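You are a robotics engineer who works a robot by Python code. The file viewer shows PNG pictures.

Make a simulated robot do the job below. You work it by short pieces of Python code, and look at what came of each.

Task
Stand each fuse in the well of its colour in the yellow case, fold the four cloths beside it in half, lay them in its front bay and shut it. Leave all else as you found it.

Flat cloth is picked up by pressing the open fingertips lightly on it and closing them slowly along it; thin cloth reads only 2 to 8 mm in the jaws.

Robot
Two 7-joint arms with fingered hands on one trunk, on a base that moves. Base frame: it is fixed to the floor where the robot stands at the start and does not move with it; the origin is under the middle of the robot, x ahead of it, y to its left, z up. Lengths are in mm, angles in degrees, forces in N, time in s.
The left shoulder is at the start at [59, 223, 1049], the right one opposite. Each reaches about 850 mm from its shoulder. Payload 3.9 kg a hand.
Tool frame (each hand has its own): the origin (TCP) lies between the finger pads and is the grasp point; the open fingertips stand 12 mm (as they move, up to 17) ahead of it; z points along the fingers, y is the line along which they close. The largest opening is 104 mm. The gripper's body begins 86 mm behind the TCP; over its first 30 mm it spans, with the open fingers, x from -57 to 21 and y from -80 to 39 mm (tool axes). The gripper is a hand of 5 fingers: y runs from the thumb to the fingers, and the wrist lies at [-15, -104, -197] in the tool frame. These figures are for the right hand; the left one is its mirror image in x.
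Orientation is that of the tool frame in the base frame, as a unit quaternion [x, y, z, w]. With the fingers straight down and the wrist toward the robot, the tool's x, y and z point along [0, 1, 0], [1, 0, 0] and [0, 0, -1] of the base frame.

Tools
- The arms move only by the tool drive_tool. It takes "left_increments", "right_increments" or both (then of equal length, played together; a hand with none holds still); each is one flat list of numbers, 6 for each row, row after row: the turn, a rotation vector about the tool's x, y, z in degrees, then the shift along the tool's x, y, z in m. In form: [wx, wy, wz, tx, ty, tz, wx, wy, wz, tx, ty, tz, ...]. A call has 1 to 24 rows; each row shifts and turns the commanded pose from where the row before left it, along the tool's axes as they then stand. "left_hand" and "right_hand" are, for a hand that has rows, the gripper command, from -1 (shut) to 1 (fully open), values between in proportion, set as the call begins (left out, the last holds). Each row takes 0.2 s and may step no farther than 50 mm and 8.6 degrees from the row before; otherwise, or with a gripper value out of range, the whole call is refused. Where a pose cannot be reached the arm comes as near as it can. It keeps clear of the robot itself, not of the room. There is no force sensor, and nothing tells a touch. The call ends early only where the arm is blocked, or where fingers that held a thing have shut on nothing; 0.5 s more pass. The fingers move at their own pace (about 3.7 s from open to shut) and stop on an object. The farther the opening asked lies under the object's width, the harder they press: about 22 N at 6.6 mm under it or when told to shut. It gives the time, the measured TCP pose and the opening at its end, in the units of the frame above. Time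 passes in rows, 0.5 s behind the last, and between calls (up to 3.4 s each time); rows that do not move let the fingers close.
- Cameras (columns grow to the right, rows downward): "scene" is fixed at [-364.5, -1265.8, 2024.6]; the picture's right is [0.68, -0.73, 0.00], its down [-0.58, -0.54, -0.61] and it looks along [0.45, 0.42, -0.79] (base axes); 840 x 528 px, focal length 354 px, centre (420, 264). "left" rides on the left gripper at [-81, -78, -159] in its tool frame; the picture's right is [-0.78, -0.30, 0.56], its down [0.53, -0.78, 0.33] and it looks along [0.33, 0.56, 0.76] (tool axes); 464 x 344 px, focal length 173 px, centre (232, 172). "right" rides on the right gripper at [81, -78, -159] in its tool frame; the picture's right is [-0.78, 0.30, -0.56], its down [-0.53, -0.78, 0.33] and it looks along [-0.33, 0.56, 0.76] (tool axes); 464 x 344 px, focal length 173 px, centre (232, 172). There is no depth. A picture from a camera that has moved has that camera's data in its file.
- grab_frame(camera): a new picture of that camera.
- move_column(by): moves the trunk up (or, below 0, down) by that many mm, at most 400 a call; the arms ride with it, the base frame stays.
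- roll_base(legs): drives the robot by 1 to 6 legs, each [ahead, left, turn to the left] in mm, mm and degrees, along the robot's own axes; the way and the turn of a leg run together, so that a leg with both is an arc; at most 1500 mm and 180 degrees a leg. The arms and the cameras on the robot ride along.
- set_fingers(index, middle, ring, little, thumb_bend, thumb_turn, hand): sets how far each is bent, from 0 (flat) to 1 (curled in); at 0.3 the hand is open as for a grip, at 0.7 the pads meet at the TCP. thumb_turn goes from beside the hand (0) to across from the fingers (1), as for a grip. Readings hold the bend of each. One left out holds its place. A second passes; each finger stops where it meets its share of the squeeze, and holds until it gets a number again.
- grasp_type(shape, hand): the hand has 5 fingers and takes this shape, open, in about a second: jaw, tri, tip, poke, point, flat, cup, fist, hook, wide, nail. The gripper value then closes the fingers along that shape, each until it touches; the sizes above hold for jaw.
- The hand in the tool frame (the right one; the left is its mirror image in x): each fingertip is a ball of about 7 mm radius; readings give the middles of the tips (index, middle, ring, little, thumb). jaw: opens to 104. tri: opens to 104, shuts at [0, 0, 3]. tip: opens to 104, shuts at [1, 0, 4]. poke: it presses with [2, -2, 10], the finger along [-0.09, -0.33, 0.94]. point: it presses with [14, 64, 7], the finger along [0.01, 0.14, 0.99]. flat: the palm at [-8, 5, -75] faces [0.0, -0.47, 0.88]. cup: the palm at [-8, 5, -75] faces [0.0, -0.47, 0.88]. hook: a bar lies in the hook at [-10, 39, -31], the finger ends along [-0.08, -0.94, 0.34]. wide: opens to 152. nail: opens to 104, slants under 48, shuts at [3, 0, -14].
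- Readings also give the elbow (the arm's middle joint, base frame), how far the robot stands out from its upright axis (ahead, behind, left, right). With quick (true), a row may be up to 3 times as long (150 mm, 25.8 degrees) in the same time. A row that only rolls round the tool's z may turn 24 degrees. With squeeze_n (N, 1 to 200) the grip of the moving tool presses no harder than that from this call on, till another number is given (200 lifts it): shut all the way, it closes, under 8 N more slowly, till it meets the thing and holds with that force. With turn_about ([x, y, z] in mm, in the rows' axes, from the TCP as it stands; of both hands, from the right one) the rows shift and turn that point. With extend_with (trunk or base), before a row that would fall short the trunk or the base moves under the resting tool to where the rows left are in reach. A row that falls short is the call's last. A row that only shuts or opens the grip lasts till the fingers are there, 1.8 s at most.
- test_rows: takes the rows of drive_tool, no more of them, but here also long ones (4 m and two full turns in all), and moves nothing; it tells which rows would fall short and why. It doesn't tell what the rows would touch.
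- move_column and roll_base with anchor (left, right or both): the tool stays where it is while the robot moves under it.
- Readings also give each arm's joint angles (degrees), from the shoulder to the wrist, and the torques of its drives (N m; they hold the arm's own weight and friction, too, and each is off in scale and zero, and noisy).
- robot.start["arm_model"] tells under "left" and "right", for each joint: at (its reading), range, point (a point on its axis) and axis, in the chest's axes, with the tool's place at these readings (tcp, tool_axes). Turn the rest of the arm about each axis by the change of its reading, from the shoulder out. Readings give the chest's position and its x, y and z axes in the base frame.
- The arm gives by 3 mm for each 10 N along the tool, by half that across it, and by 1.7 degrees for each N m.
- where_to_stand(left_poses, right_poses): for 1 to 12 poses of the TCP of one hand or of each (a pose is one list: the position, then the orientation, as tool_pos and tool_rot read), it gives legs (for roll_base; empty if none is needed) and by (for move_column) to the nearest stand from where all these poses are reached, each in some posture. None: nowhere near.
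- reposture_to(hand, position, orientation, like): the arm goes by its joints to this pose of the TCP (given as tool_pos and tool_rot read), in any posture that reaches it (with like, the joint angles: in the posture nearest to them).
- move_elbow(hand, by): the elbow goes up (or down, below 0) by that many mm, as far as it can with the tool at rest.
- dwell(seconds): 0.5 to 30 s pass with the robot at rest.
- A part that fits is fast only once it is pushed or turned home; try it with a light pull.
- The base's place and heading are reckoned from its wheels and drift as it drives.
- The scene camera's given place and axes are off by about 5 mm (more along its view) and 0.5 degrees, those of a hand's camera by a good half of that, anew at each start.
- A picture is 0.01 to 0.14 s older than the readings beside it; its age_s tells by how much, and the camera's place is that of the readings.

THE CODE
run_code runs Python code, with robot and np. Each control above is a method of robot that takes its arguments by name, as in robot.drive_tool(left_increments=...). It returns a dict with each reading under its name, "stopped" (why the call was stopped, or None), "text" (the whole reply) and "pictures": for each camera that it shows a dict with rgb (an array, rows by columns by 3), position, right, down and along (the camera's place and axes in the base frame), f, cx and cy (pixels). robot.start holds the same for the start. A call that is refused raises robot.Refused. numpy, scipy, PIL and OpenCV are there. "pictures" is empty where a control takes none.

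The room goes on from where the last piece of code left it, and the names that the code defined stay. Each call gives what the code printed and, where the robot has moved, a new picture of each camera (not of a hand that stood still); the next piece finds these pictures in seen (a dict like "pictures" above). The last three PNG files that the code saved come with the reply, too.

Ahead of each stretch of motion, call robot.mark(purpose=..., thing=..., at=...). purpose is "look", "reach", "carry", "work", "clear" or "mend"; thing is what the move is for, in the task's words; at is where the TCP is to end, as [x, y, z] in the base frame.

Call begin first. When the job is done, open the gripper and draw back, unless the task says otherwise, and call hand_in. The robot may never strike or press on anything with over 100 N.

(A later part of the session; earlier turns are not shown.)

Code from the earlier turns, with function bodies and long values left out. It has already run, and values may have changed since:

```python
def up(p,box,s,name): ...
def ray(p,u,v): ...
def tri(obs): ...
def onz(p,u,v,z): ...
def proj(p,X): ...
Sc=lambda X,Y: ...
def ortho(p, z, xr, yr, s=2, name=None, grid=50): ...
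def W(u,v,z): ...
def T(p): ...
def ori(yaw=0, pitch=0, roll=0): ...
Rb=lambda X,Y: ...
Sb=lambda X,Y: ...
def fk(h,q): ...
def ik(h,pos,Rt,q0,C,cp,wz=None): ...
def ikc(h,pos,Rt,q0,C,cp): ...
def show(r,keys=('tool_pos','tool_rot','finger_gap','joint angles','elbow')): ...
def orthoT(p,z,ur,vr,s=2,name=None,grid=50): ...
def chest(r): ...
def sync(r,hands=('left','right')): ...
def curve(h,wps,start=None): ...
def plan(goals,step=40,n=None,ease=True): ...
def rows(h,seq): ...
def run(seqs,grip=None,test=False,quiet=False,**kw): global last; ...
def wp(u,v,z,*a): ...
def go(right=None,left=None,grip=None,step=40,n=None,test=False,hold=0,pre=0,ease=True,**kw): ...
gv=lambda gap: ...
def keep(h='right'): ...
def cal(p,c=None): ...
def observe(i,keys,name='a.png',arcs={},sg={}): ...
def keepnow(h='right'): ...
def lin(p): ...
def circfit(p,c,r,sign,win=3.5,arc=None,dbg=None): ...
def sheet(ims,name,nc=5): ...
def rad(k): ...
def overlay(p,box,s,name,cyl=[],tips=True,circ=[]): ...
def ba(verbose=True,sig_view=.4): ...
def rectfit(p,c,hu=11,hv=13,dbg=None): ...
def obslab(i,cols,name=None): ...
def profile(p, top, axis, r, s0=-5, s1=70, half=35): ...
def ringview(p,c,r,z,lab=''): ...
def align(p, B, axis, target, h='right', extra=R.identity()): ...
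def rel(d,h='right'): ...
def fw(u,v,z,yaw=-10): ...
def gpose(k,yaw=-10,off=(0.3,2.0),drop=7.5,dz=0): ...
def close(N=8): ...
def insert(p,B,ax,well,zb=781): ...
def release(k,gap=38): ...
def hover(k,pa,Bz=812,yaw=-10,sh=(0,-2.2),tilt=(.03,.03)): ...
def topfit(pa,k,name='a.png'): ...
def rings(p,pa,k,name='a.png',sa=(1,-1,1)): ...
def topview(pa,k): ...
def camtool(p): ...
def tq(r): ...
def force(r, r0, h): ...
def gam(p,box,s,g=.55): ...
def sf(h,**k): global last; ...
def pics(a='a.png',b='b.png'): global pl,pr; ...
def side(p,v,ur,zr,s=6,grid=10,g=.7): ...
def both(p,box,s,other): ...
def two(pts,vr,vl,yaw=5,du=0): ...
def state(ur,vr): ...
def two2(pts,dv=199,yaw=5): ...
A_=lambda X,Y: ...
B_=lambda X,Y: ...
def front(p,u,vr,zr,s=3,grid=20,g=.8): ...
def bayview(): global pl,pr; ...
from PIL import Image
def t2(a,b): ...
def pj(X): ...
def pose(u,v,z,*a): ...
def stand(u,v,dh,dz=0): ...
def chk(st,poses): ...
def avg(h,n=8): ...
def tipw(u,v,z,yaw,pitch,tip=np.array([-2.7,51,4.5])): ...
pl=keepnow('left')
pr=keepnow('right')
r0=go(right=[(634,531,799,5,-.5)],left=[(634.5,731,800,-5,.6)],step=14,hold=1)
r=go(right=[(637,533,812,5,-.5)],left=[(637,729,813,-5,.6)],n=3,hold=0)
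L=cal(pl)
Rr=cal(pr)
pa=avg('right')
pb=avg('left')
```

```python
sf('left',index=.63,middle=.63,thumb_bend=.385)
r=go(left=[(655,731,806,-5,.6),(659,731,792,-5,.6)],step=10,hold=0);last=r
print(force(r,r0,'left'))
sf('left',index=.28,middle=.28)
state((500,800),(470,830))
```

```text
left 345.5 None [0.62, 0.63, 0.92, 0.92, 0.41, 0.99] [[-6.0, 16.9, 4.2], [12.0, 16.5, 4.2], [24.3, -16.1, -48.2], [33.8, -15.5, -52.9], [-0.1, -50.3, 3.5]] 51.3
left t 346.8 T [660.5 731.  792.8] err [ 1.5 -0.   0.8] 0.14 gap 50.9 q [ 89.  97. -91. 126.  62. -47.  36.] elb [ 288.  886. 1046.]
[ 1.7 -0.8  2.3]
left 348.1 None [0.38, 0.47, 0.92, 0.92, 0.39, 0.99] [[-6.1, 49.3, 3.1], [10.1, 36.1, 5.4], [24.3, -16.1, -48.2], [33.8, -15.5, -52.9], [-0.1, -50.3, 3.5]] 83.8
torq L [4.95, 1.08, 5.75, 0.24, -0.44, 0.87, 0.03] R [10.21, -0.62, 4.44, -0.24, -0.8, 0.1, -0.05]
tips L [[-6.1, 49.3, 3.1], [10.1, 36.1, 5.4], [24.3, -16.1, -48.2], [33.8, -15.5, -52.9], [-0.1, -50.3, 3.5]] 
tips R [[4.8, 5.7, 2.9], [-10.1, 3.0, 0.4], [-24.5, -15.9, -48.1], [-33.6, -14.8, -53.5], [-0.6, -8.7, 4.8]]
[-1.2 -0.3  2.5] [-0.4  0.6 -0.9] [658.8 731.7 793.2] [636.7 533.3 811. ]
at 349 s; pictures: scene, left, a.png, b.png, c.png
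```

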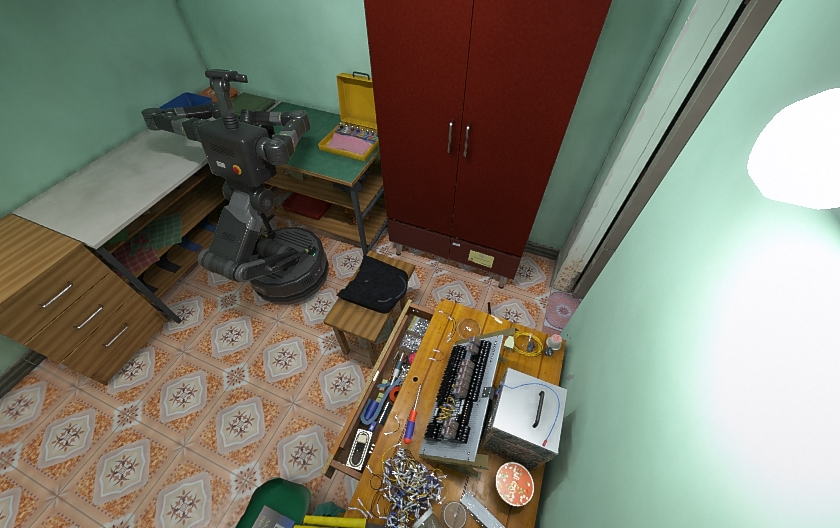

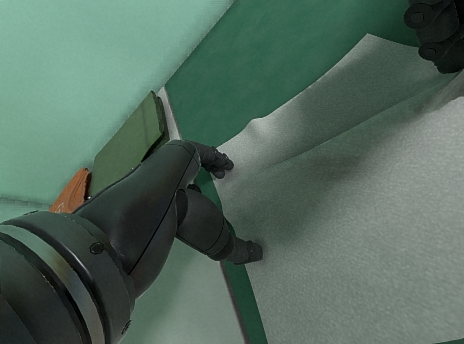

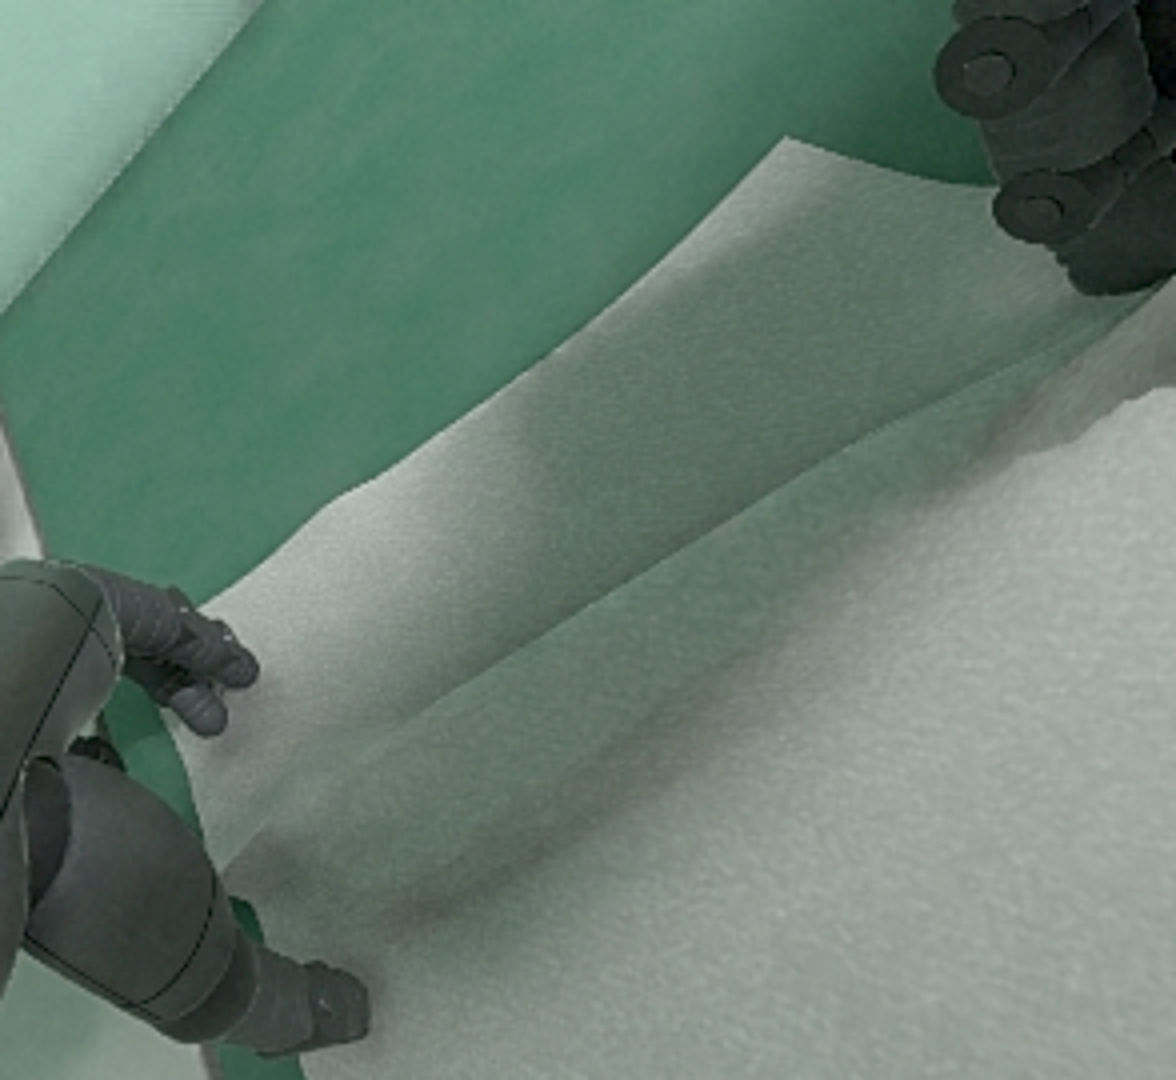

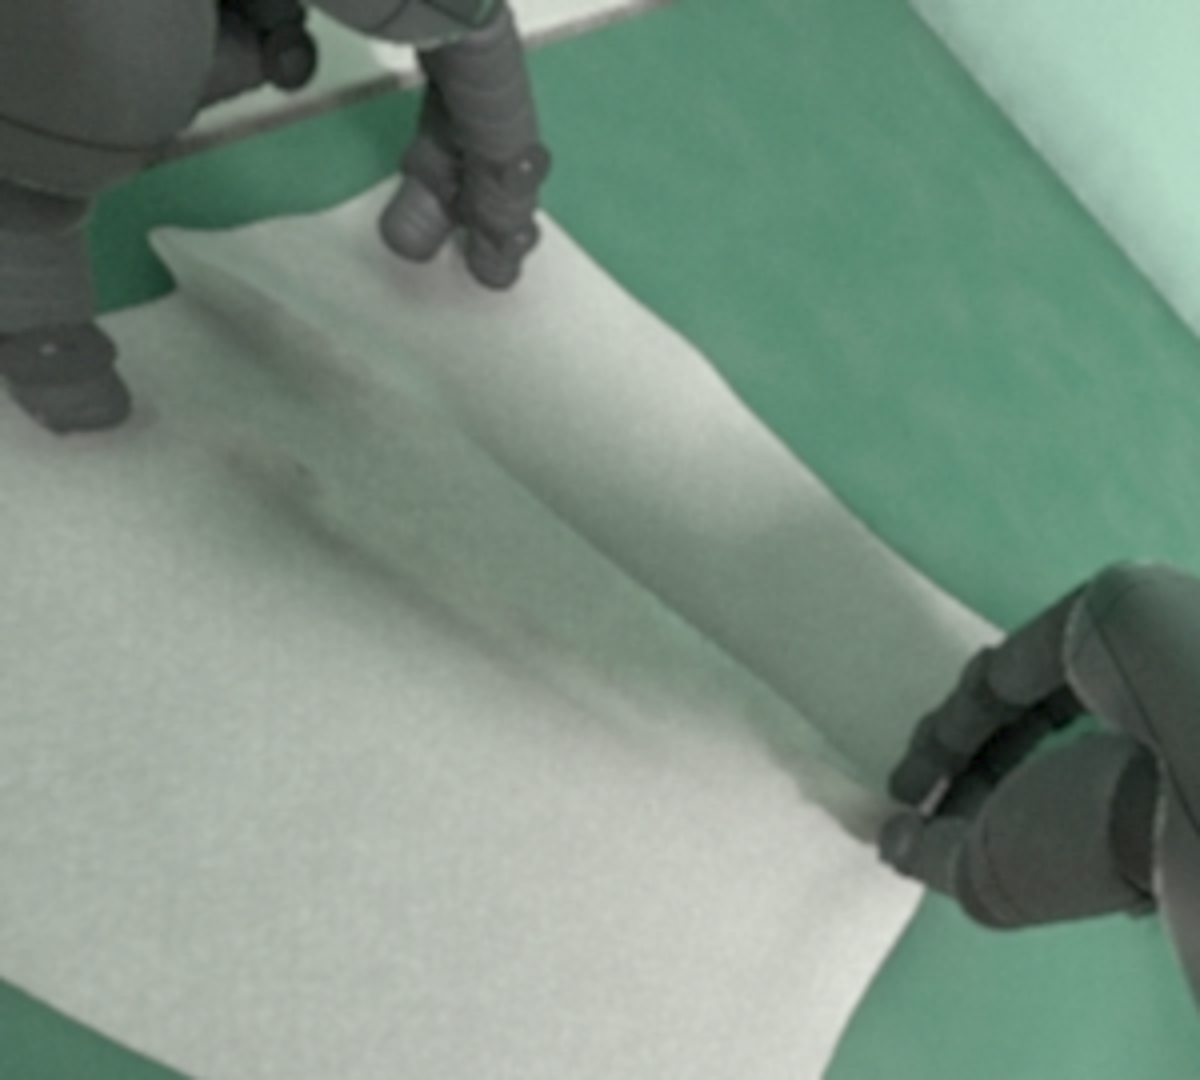

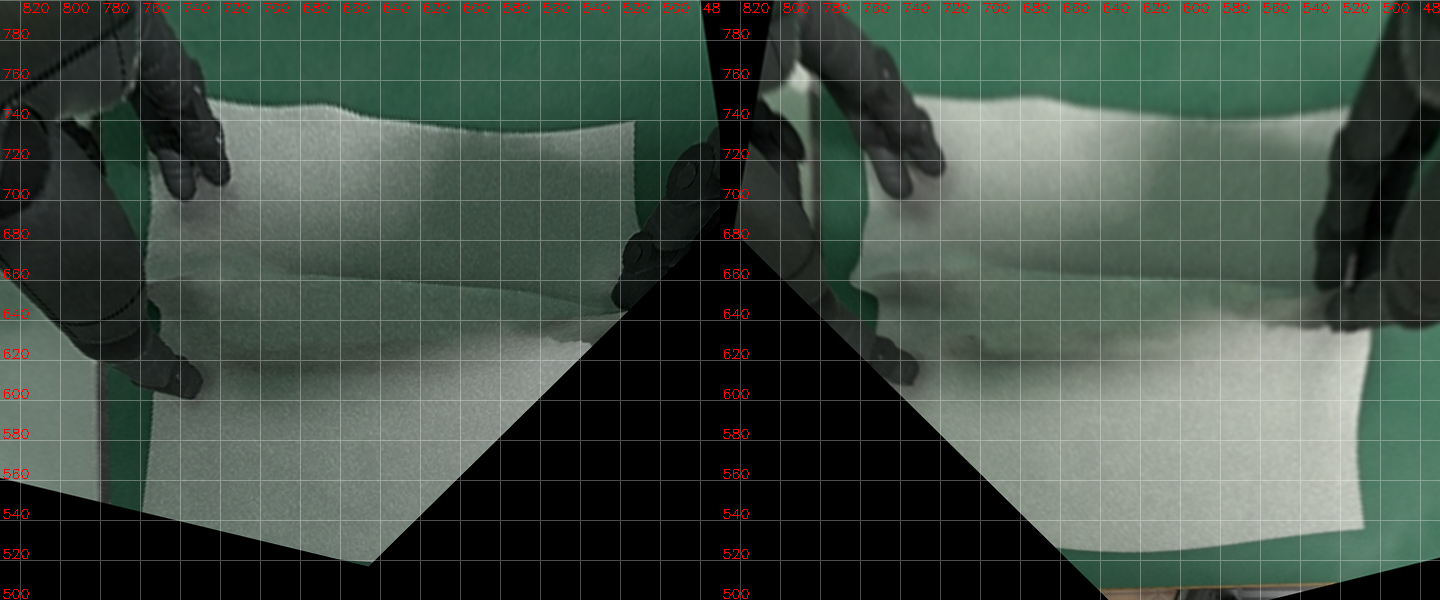

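```python
sf('left',index=.24,middle=.22)
state((500,800),(470,830))
```

```text
left 350.1 None [0.24, 0.22, 0.92, 0.92, 0.42, 0.97] [[-6.9, 67.7, -1.3], [11.9, 71.0, 0.9], [24.3, -16.1, -48.2], [33.8, -15.5, -52.9], [-0.1, -50.3, 3.5]] 102.6
torq L [5.88, 1.62, 6.52, 0.62, -0.38, 0.81, -0.06] R [9.92, -1.21, 4.44, -0.11, -0.76, 0.11, -0.06]
tips L [[-6.9, 67.7, -1.3], [11.9, 71.0, 0.9], [24.3, -16.1, -48.2], [33.8, -15.5, -52.9], [-0.1, -50.3, 3.5]] 
tips R [[4.8, 5.7, 2.9], [-10.1, 3.0, 0.4], [-24.5, -15.9, -48.1], [-33.6, -14.8, -53.5], [-0.6, -8.7, 4.8]]
[ 1.  -0.5 -1.3] [ 0.2 -0.1 -0.5] [659.7 731.5 791.8] [637.4 533.2 810.8]
at 350 s; pictures: scene, left, a.png, b.png, c.png
```

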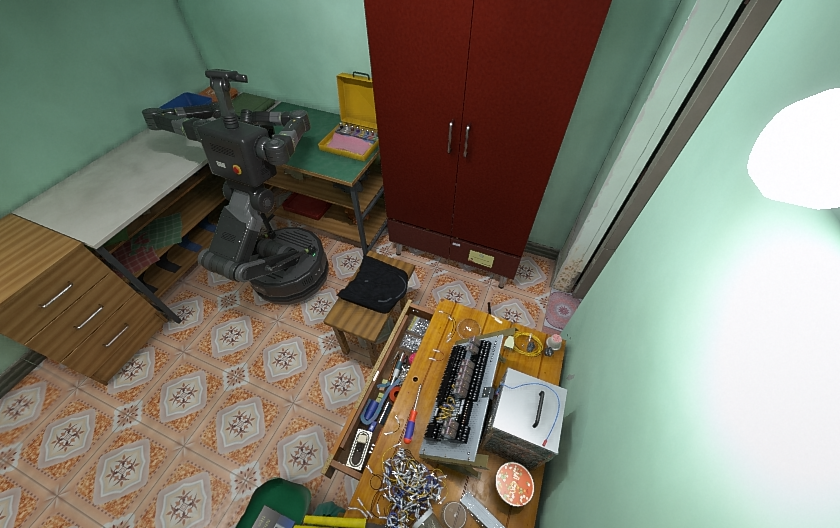

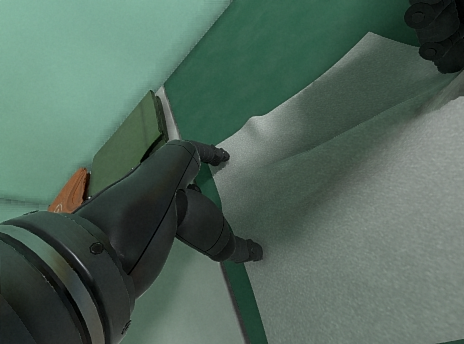

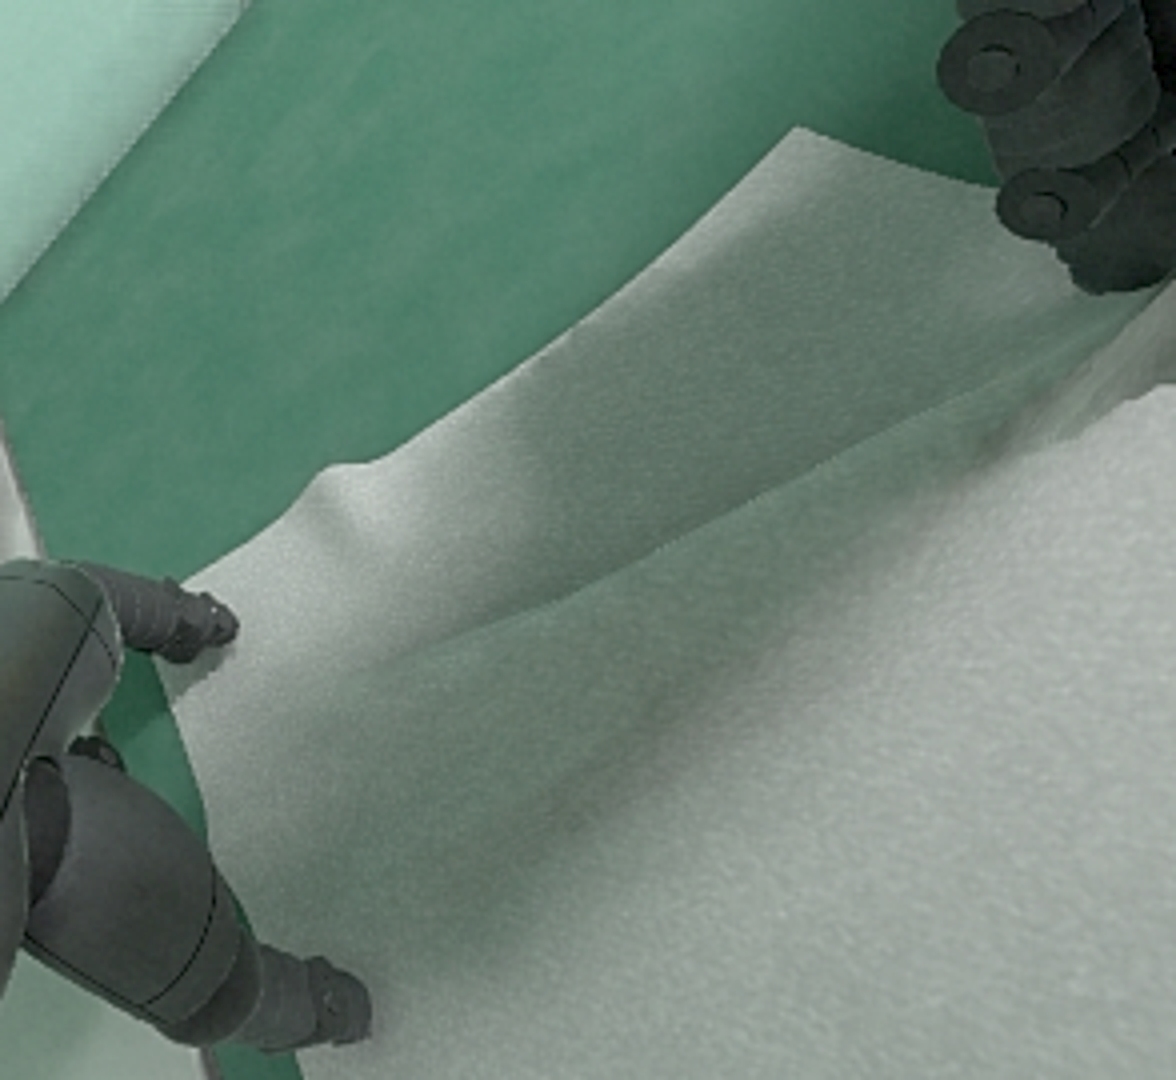

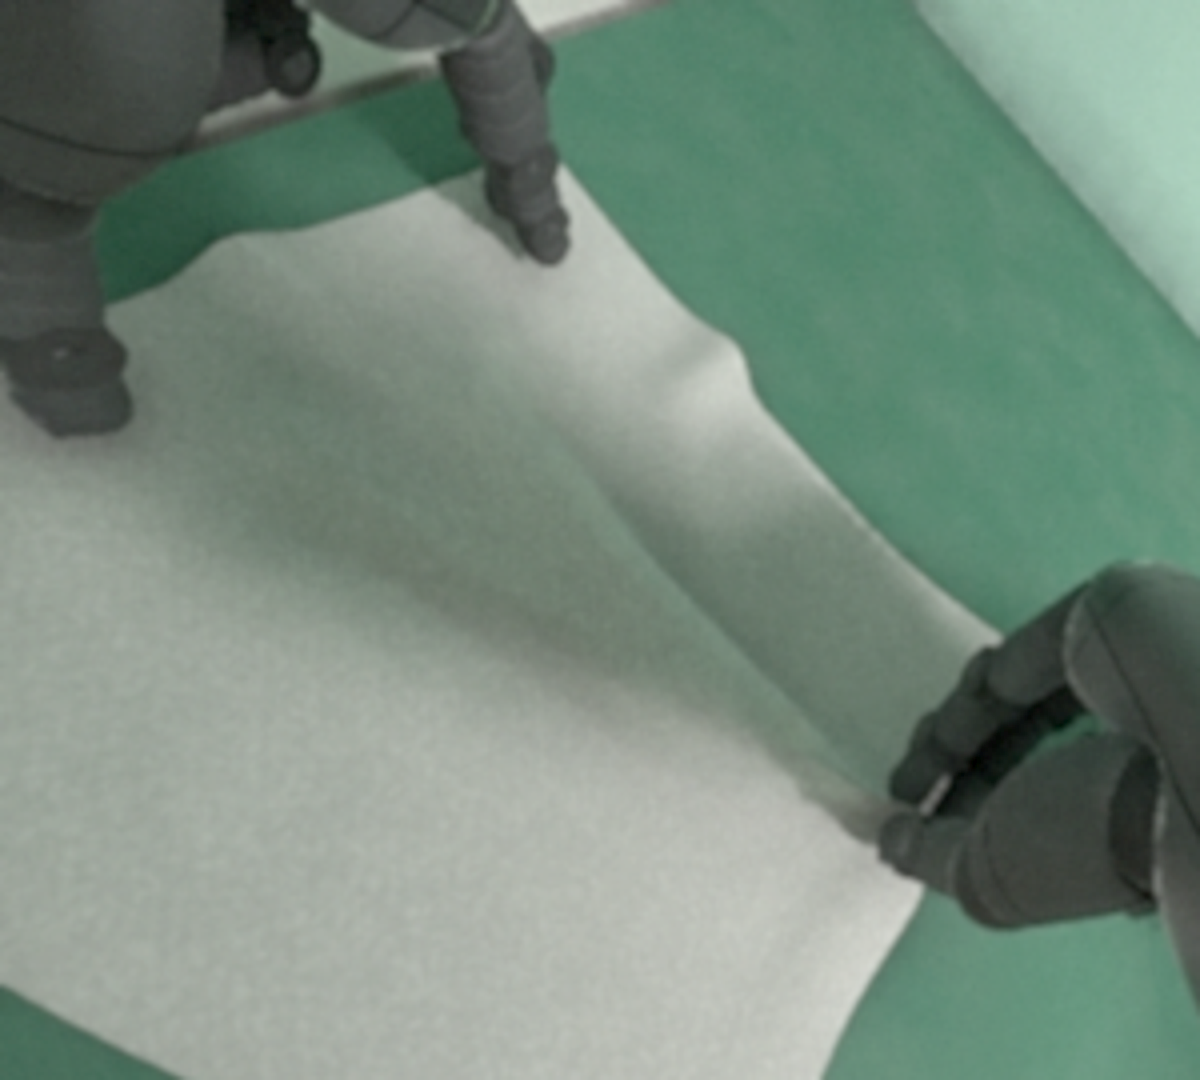

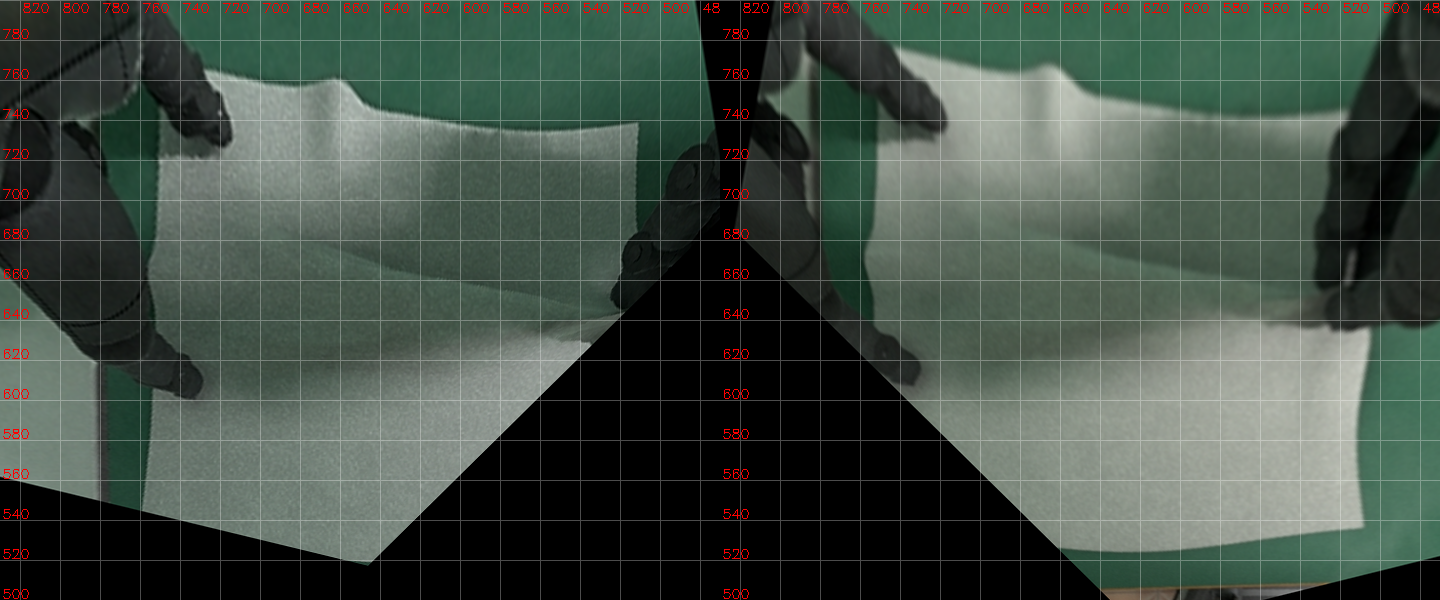

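```python
r=go(left=[(655,731,801,-5,.6),(632,730,804,-5,.6)],step=14,hold=0);last=r
sf('left',index=.35,middle=.35,thumb_bend=.68,thumb_turn=1)
r=go(left=[(624.5,730,799,-5,.6),(623.5,730,792,-5,.6)],n=3,hold=0);last=r
print(force(r,r0,'left'))
sf('left',index=.47,middle=.48)
state((500,800),(470,830))
```

```text
left t 351.4 T [632.1 730.4 802.9] err [ 0.1  0.4 -1.1] 0.14 gap 102.1 q [ 93. 102. -93. 132.  64. -48.  34.] elb [ 258.  883. 1048.]
left 352.4 None [0.31, 0.35, 0.92, 0.92, 0.69, 1.0] [[-5.6, 55.8, 3.3], [11.1, 53.6, 3.7], [24.3, -16.1, -48.2], [33.8, -15.5, -52.9], [-0.2, -10.0, 2.6]] 52.4
left t 353.5 T [624.2 730.  792.8] err [ 0.7 -0.   0.8] 0.11 gap 52.4 q [ 92. 103. -95. 132.  61. -46.  35.] elb [ 252.  883. 1050.]
[0.6 0.2 5.3]
left 354.9 None [0.38, 0.47, 0.92, 0.92, 0.69, 1.0] [[-6.1, 48.2, 5.2], [11.0, 37.5, 4.7], [24.3, -16.1, -48.2], [33.8, -15.5, -52.9], [-1.2, -8.9, 2.1]] 41.9
torq L [2.92, 1.14, 5.04, 0.47, -0.09, 0.07, -0.1] R [9.89, -1.56, 4.36, -0.31, -0.79, 0.09, -0.02]
tips L [[-6.1, 48.2, 5.2], [11.0, 37.5, 4.7], [24.3, -16.1, -48.2], [33.8, -15.5, -52.9], [-1.2, -8.9, 2.1]] 
tips R [[4.8, 5.7, 2.9], [-10.1, 3.0, 0.4], [-24.5, -15.9, -48.1], [-33.6, -14.8, -53.5], [-0.6, -8.7, 4.8]]
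[ 0.9 -0.1  5.3] [-0.1 -1.   0. ] [624.9 729.7 792.4] [637.4 533.1 810.7]
at 355 s; pictures: scene, left, a.png, b.png, c.png
```

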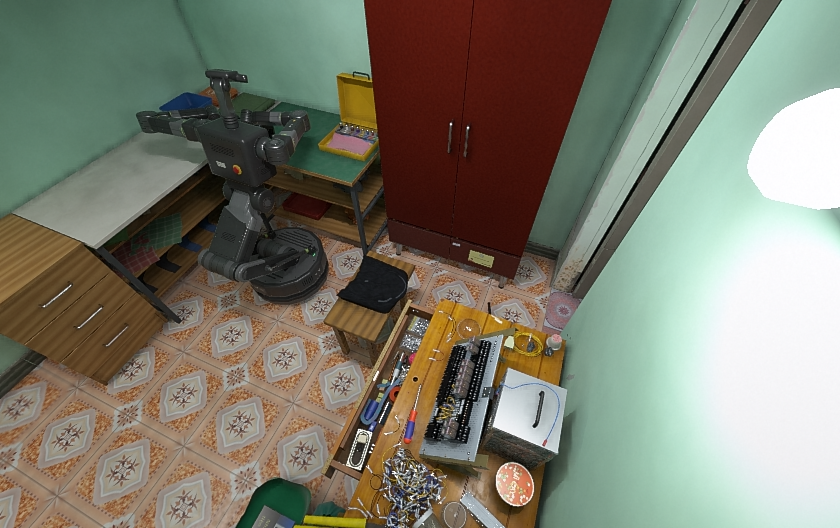

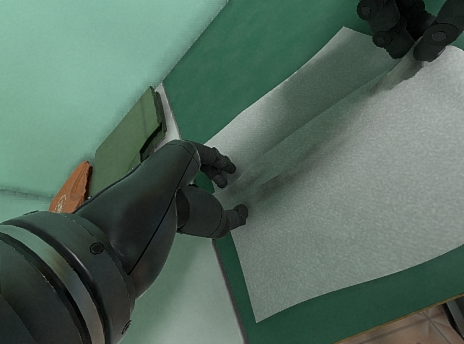

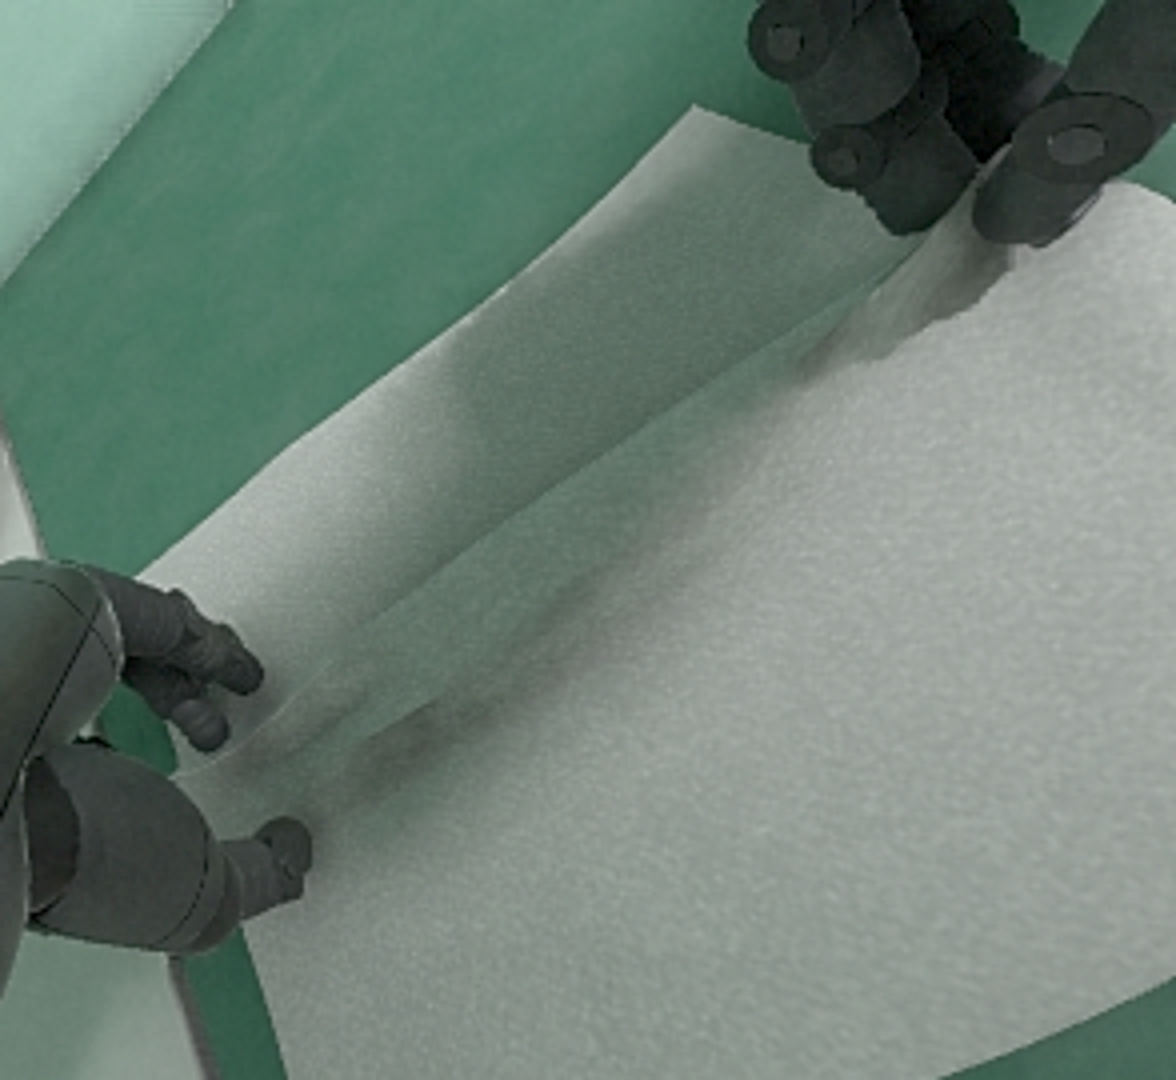

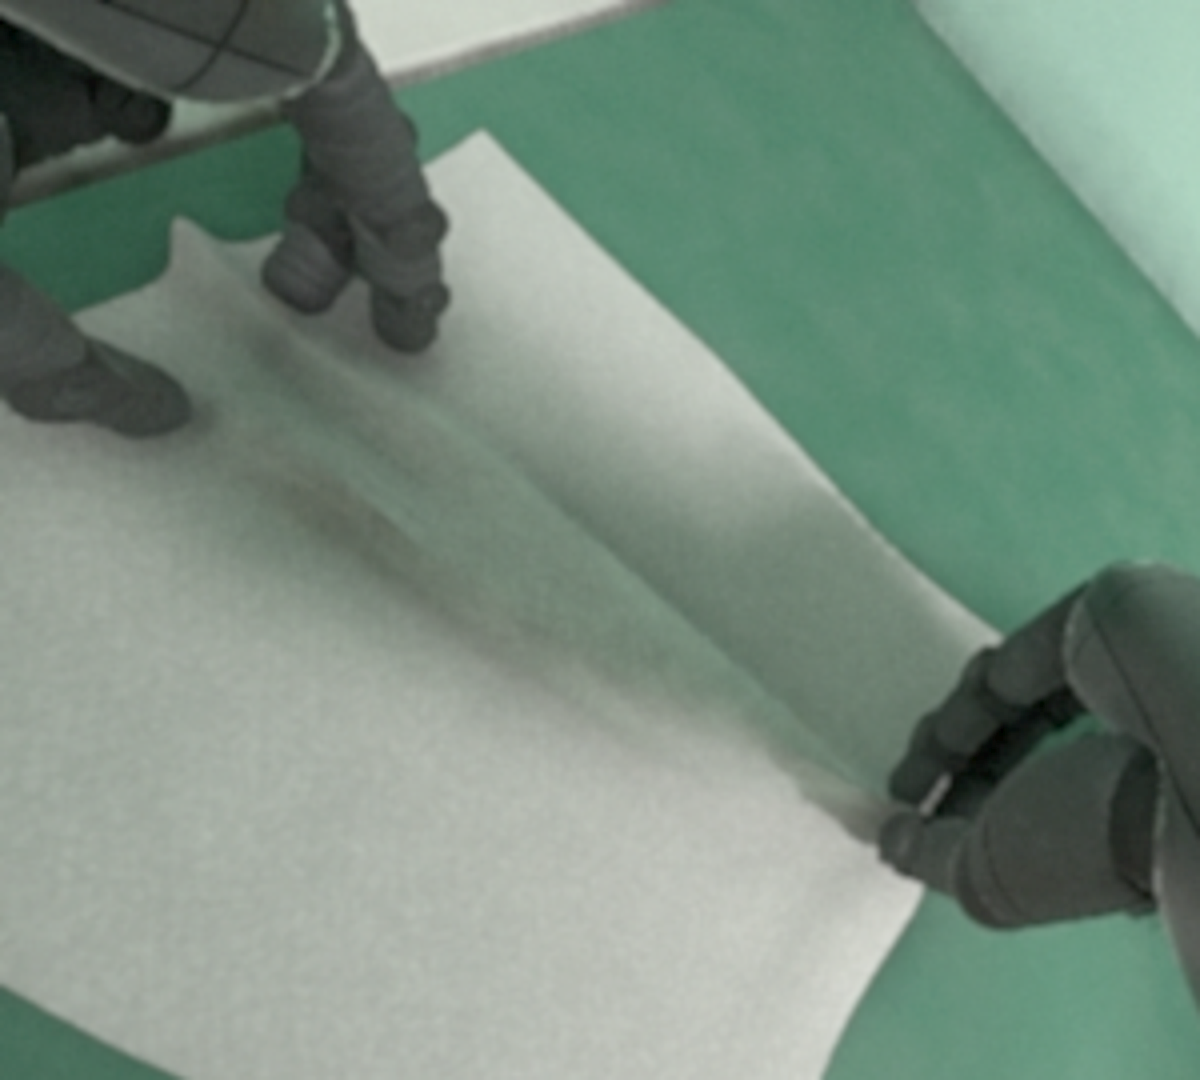

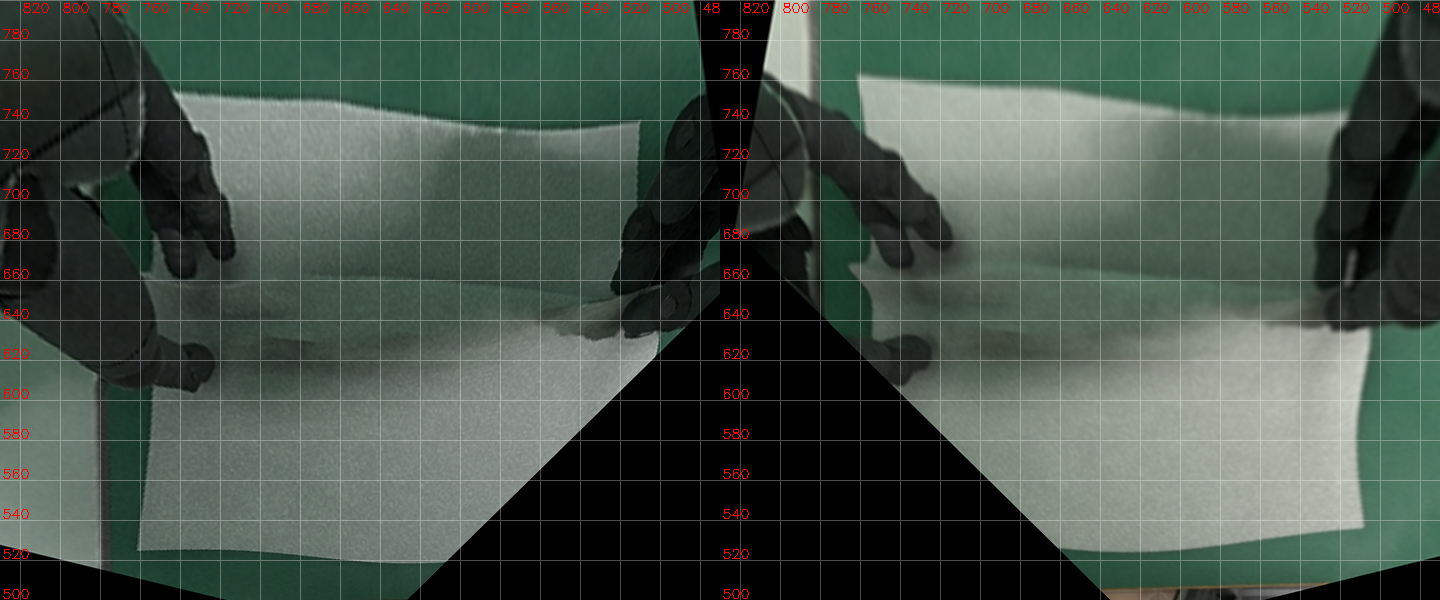

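```python
r=go(left=[(626,730,798,-5,.6),(646,730,799,-5,.6)],step=14,hold=0);last=r
sf('left',index=.60,middle=.60,thumb_bend=.63)
r=go(left=[(647.5,730,792,-5,.6)],n=2,hold=0);last=r
state((500,800),(470,830))
Image.fromarray(gam(pr,(0,20,130,140),8,.6)).save('a.png');Image.fromarray(gam(pl,(190,160,310,270),9,.6)).save('b.png')
```

```text
left t 356.2 T [647.  730.  798.1] err [ 1.   0.  -0.9] 0.14 gap 33.1 q [ 92.  99. -93. 129.  63. -48.  35.] elb [ 274.  886. 1047.]
left 357.2 None [0.6, 0.6, 0.92, 0.92, 0.62, 1.0] [[-6.0, 20.4, 3.6], [11.2, 20.8, 4.4], [24.3, -16.1, -48.2], [33.8, -15.5, -52.9], [-0.1, -16.9, 2.3]] 22.8
left t 357.8 T [648.5 730.  792.7] err [1.  0.  0.7] 0.11 gap 22.6 q [ 91.  99. -93. 128.  62. -47.  36.] elb [ 278.  886. 1047.]
torq L [4.38, 0.33, 5.75, 0.51, -0.32, 0.67, 0.0] R [9.49, -1.38, 4.42, -0.07, -0.81, 0.06, -0.07]
tips L [[-6.0, 20.4, 3.6], [11.2, 20.8, 4.4], [24.3, -16.1, -48.2], [33.8, -15.5, -52.9], [0.0, -17.7, 3.3]] 
tips R [[4.8, 5.7, 2.9], [-10.1, 3.0, 0.4], [-24.5, -15.9, -48.1], [-33.6, -14.8, -53.5], [-0.6, -8.7, 4.8]]
[-2.1  0.8  4. ] [ 0.3 -0.6  0.3] [648.5 730.  792.7] [637.2 533.1 811. ]
at 358 s; pictures: scene, left, c.png, a.png, b.png
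```

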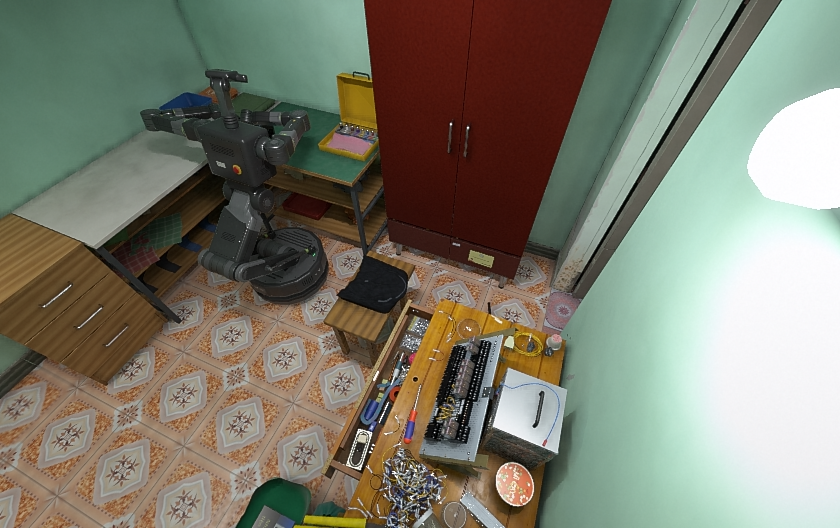

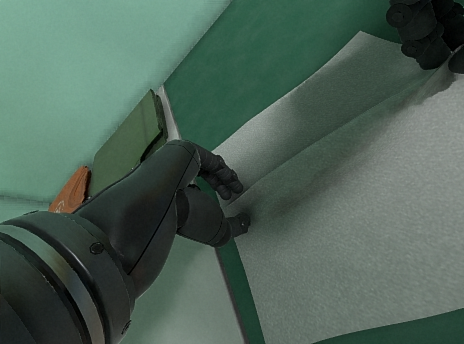

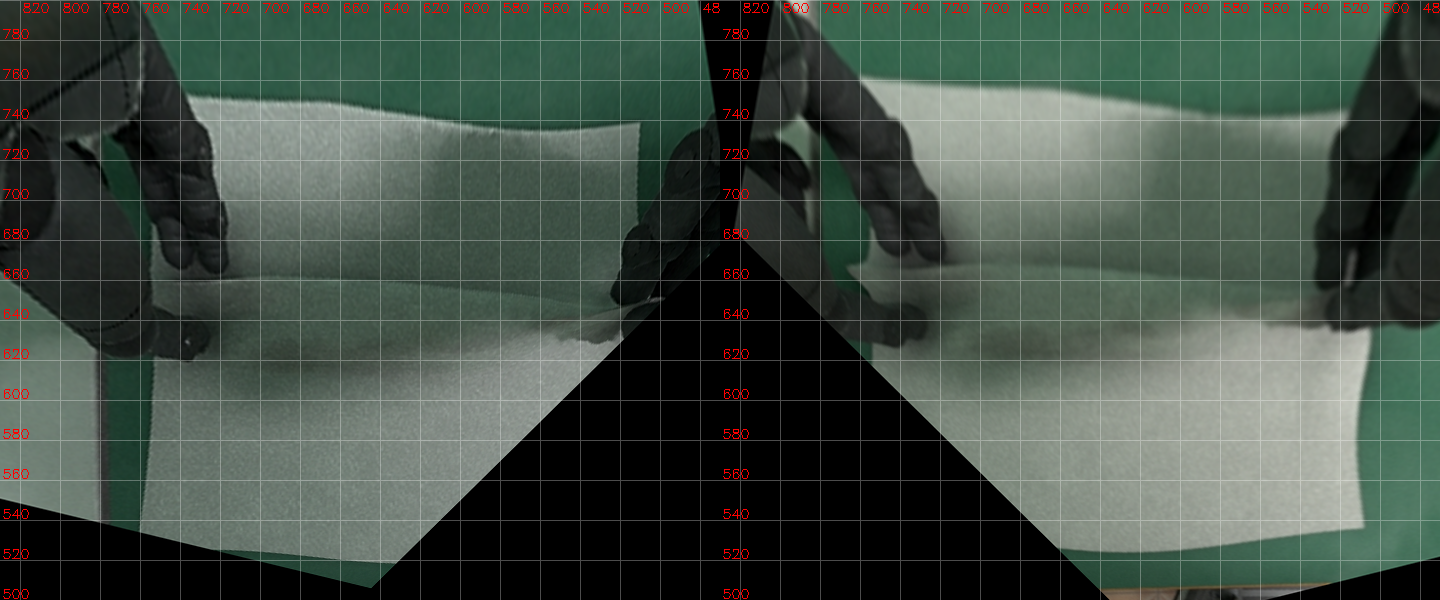

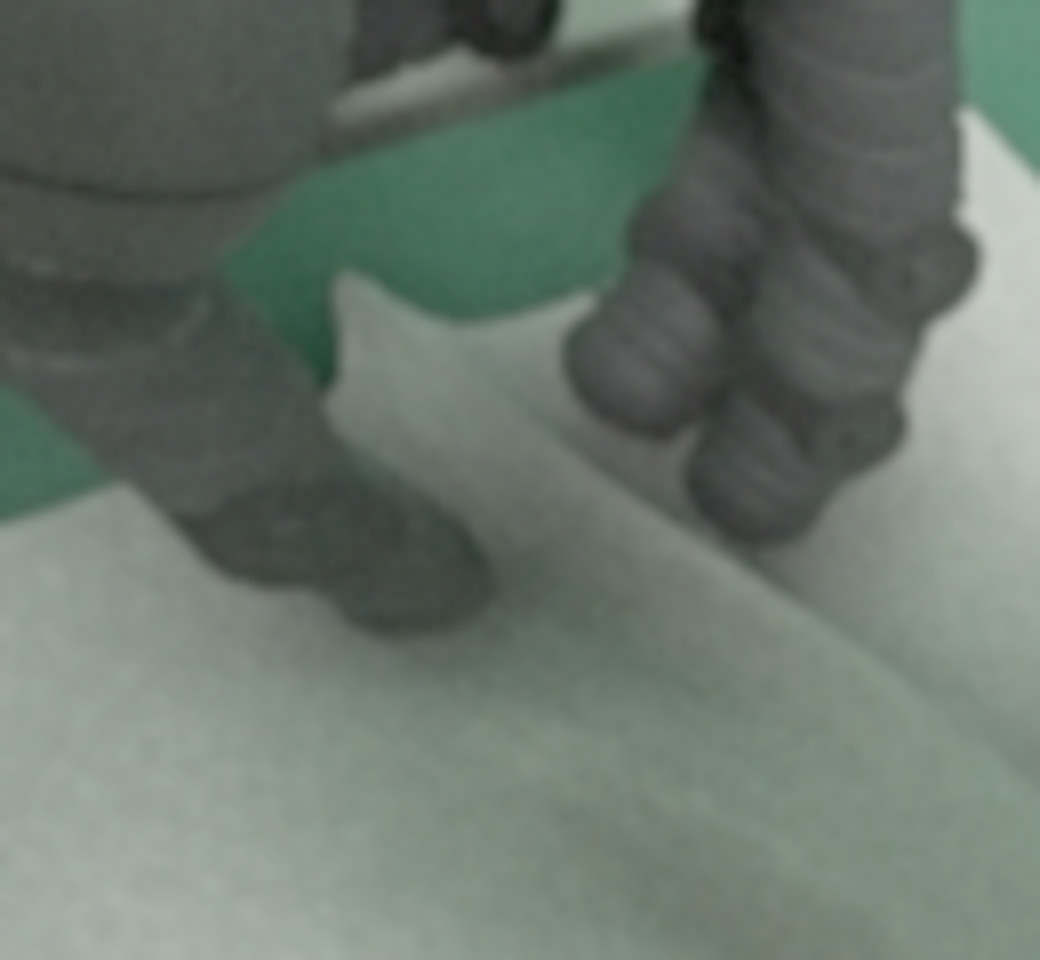

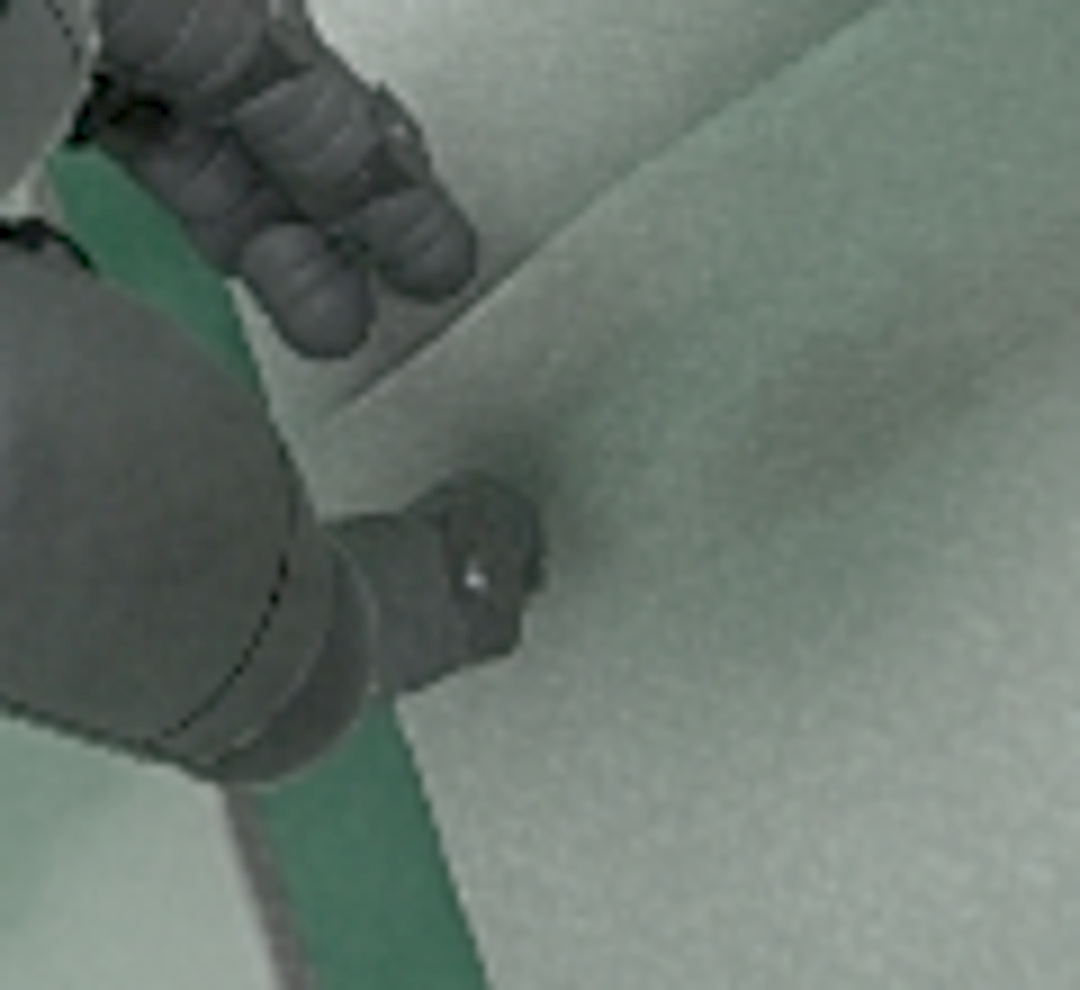

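```python
sf('left',index=.64,middle=.65,thumb_bend=.71)
state((500,800),(470,830))
Image.fromarray(gam(pr,(0,20,130,140),8,.6)).save('a.png');Image.fromarray(gam(pl,(190,160,310,270),9,.6)).save('b.png')
```

```text
left 358.7 None [0.64, 0.64, 0.92, 0.92, 0.72, 1.0] [[-5.8, 15.3, 4.0], [11.4, 15.8, 3.1], [24.3, -16.1, -48.2], [33.8, -15.5, -52.9], [-0.1, -5.7, 2.6]] 5.5
torq L [3.5, 1.86, 4.97, 0.57, -0.13, 0.2, -0.01] R [9.96, -1.17, 4.35, -0.09, -0.79, 0.09, -0.01]
tips L [[-5.8, 15.3, 4.0], [11.4, 15.8, 3.1], [24.3, -16.1, -48.2], [33.8, -15.5, -52.9], [-0.1, -5.7, 2.6]] 
tips R [[4.8, 5.7, 2.9], [-10.1, 3.0, 0.4], [-24.5, -15.9, -48.1], [-33.6, -14.8, -53.5], [-0.6, -8.7, 4.8]]
[ 2.5 -0.8  3.1] [ 0.2 -0.  -0.4] [650.1 729.7 793. ] [637.5 533.1 810.6]
at 359 s; pictures: scene, left, c.png, a.png, b.png
```

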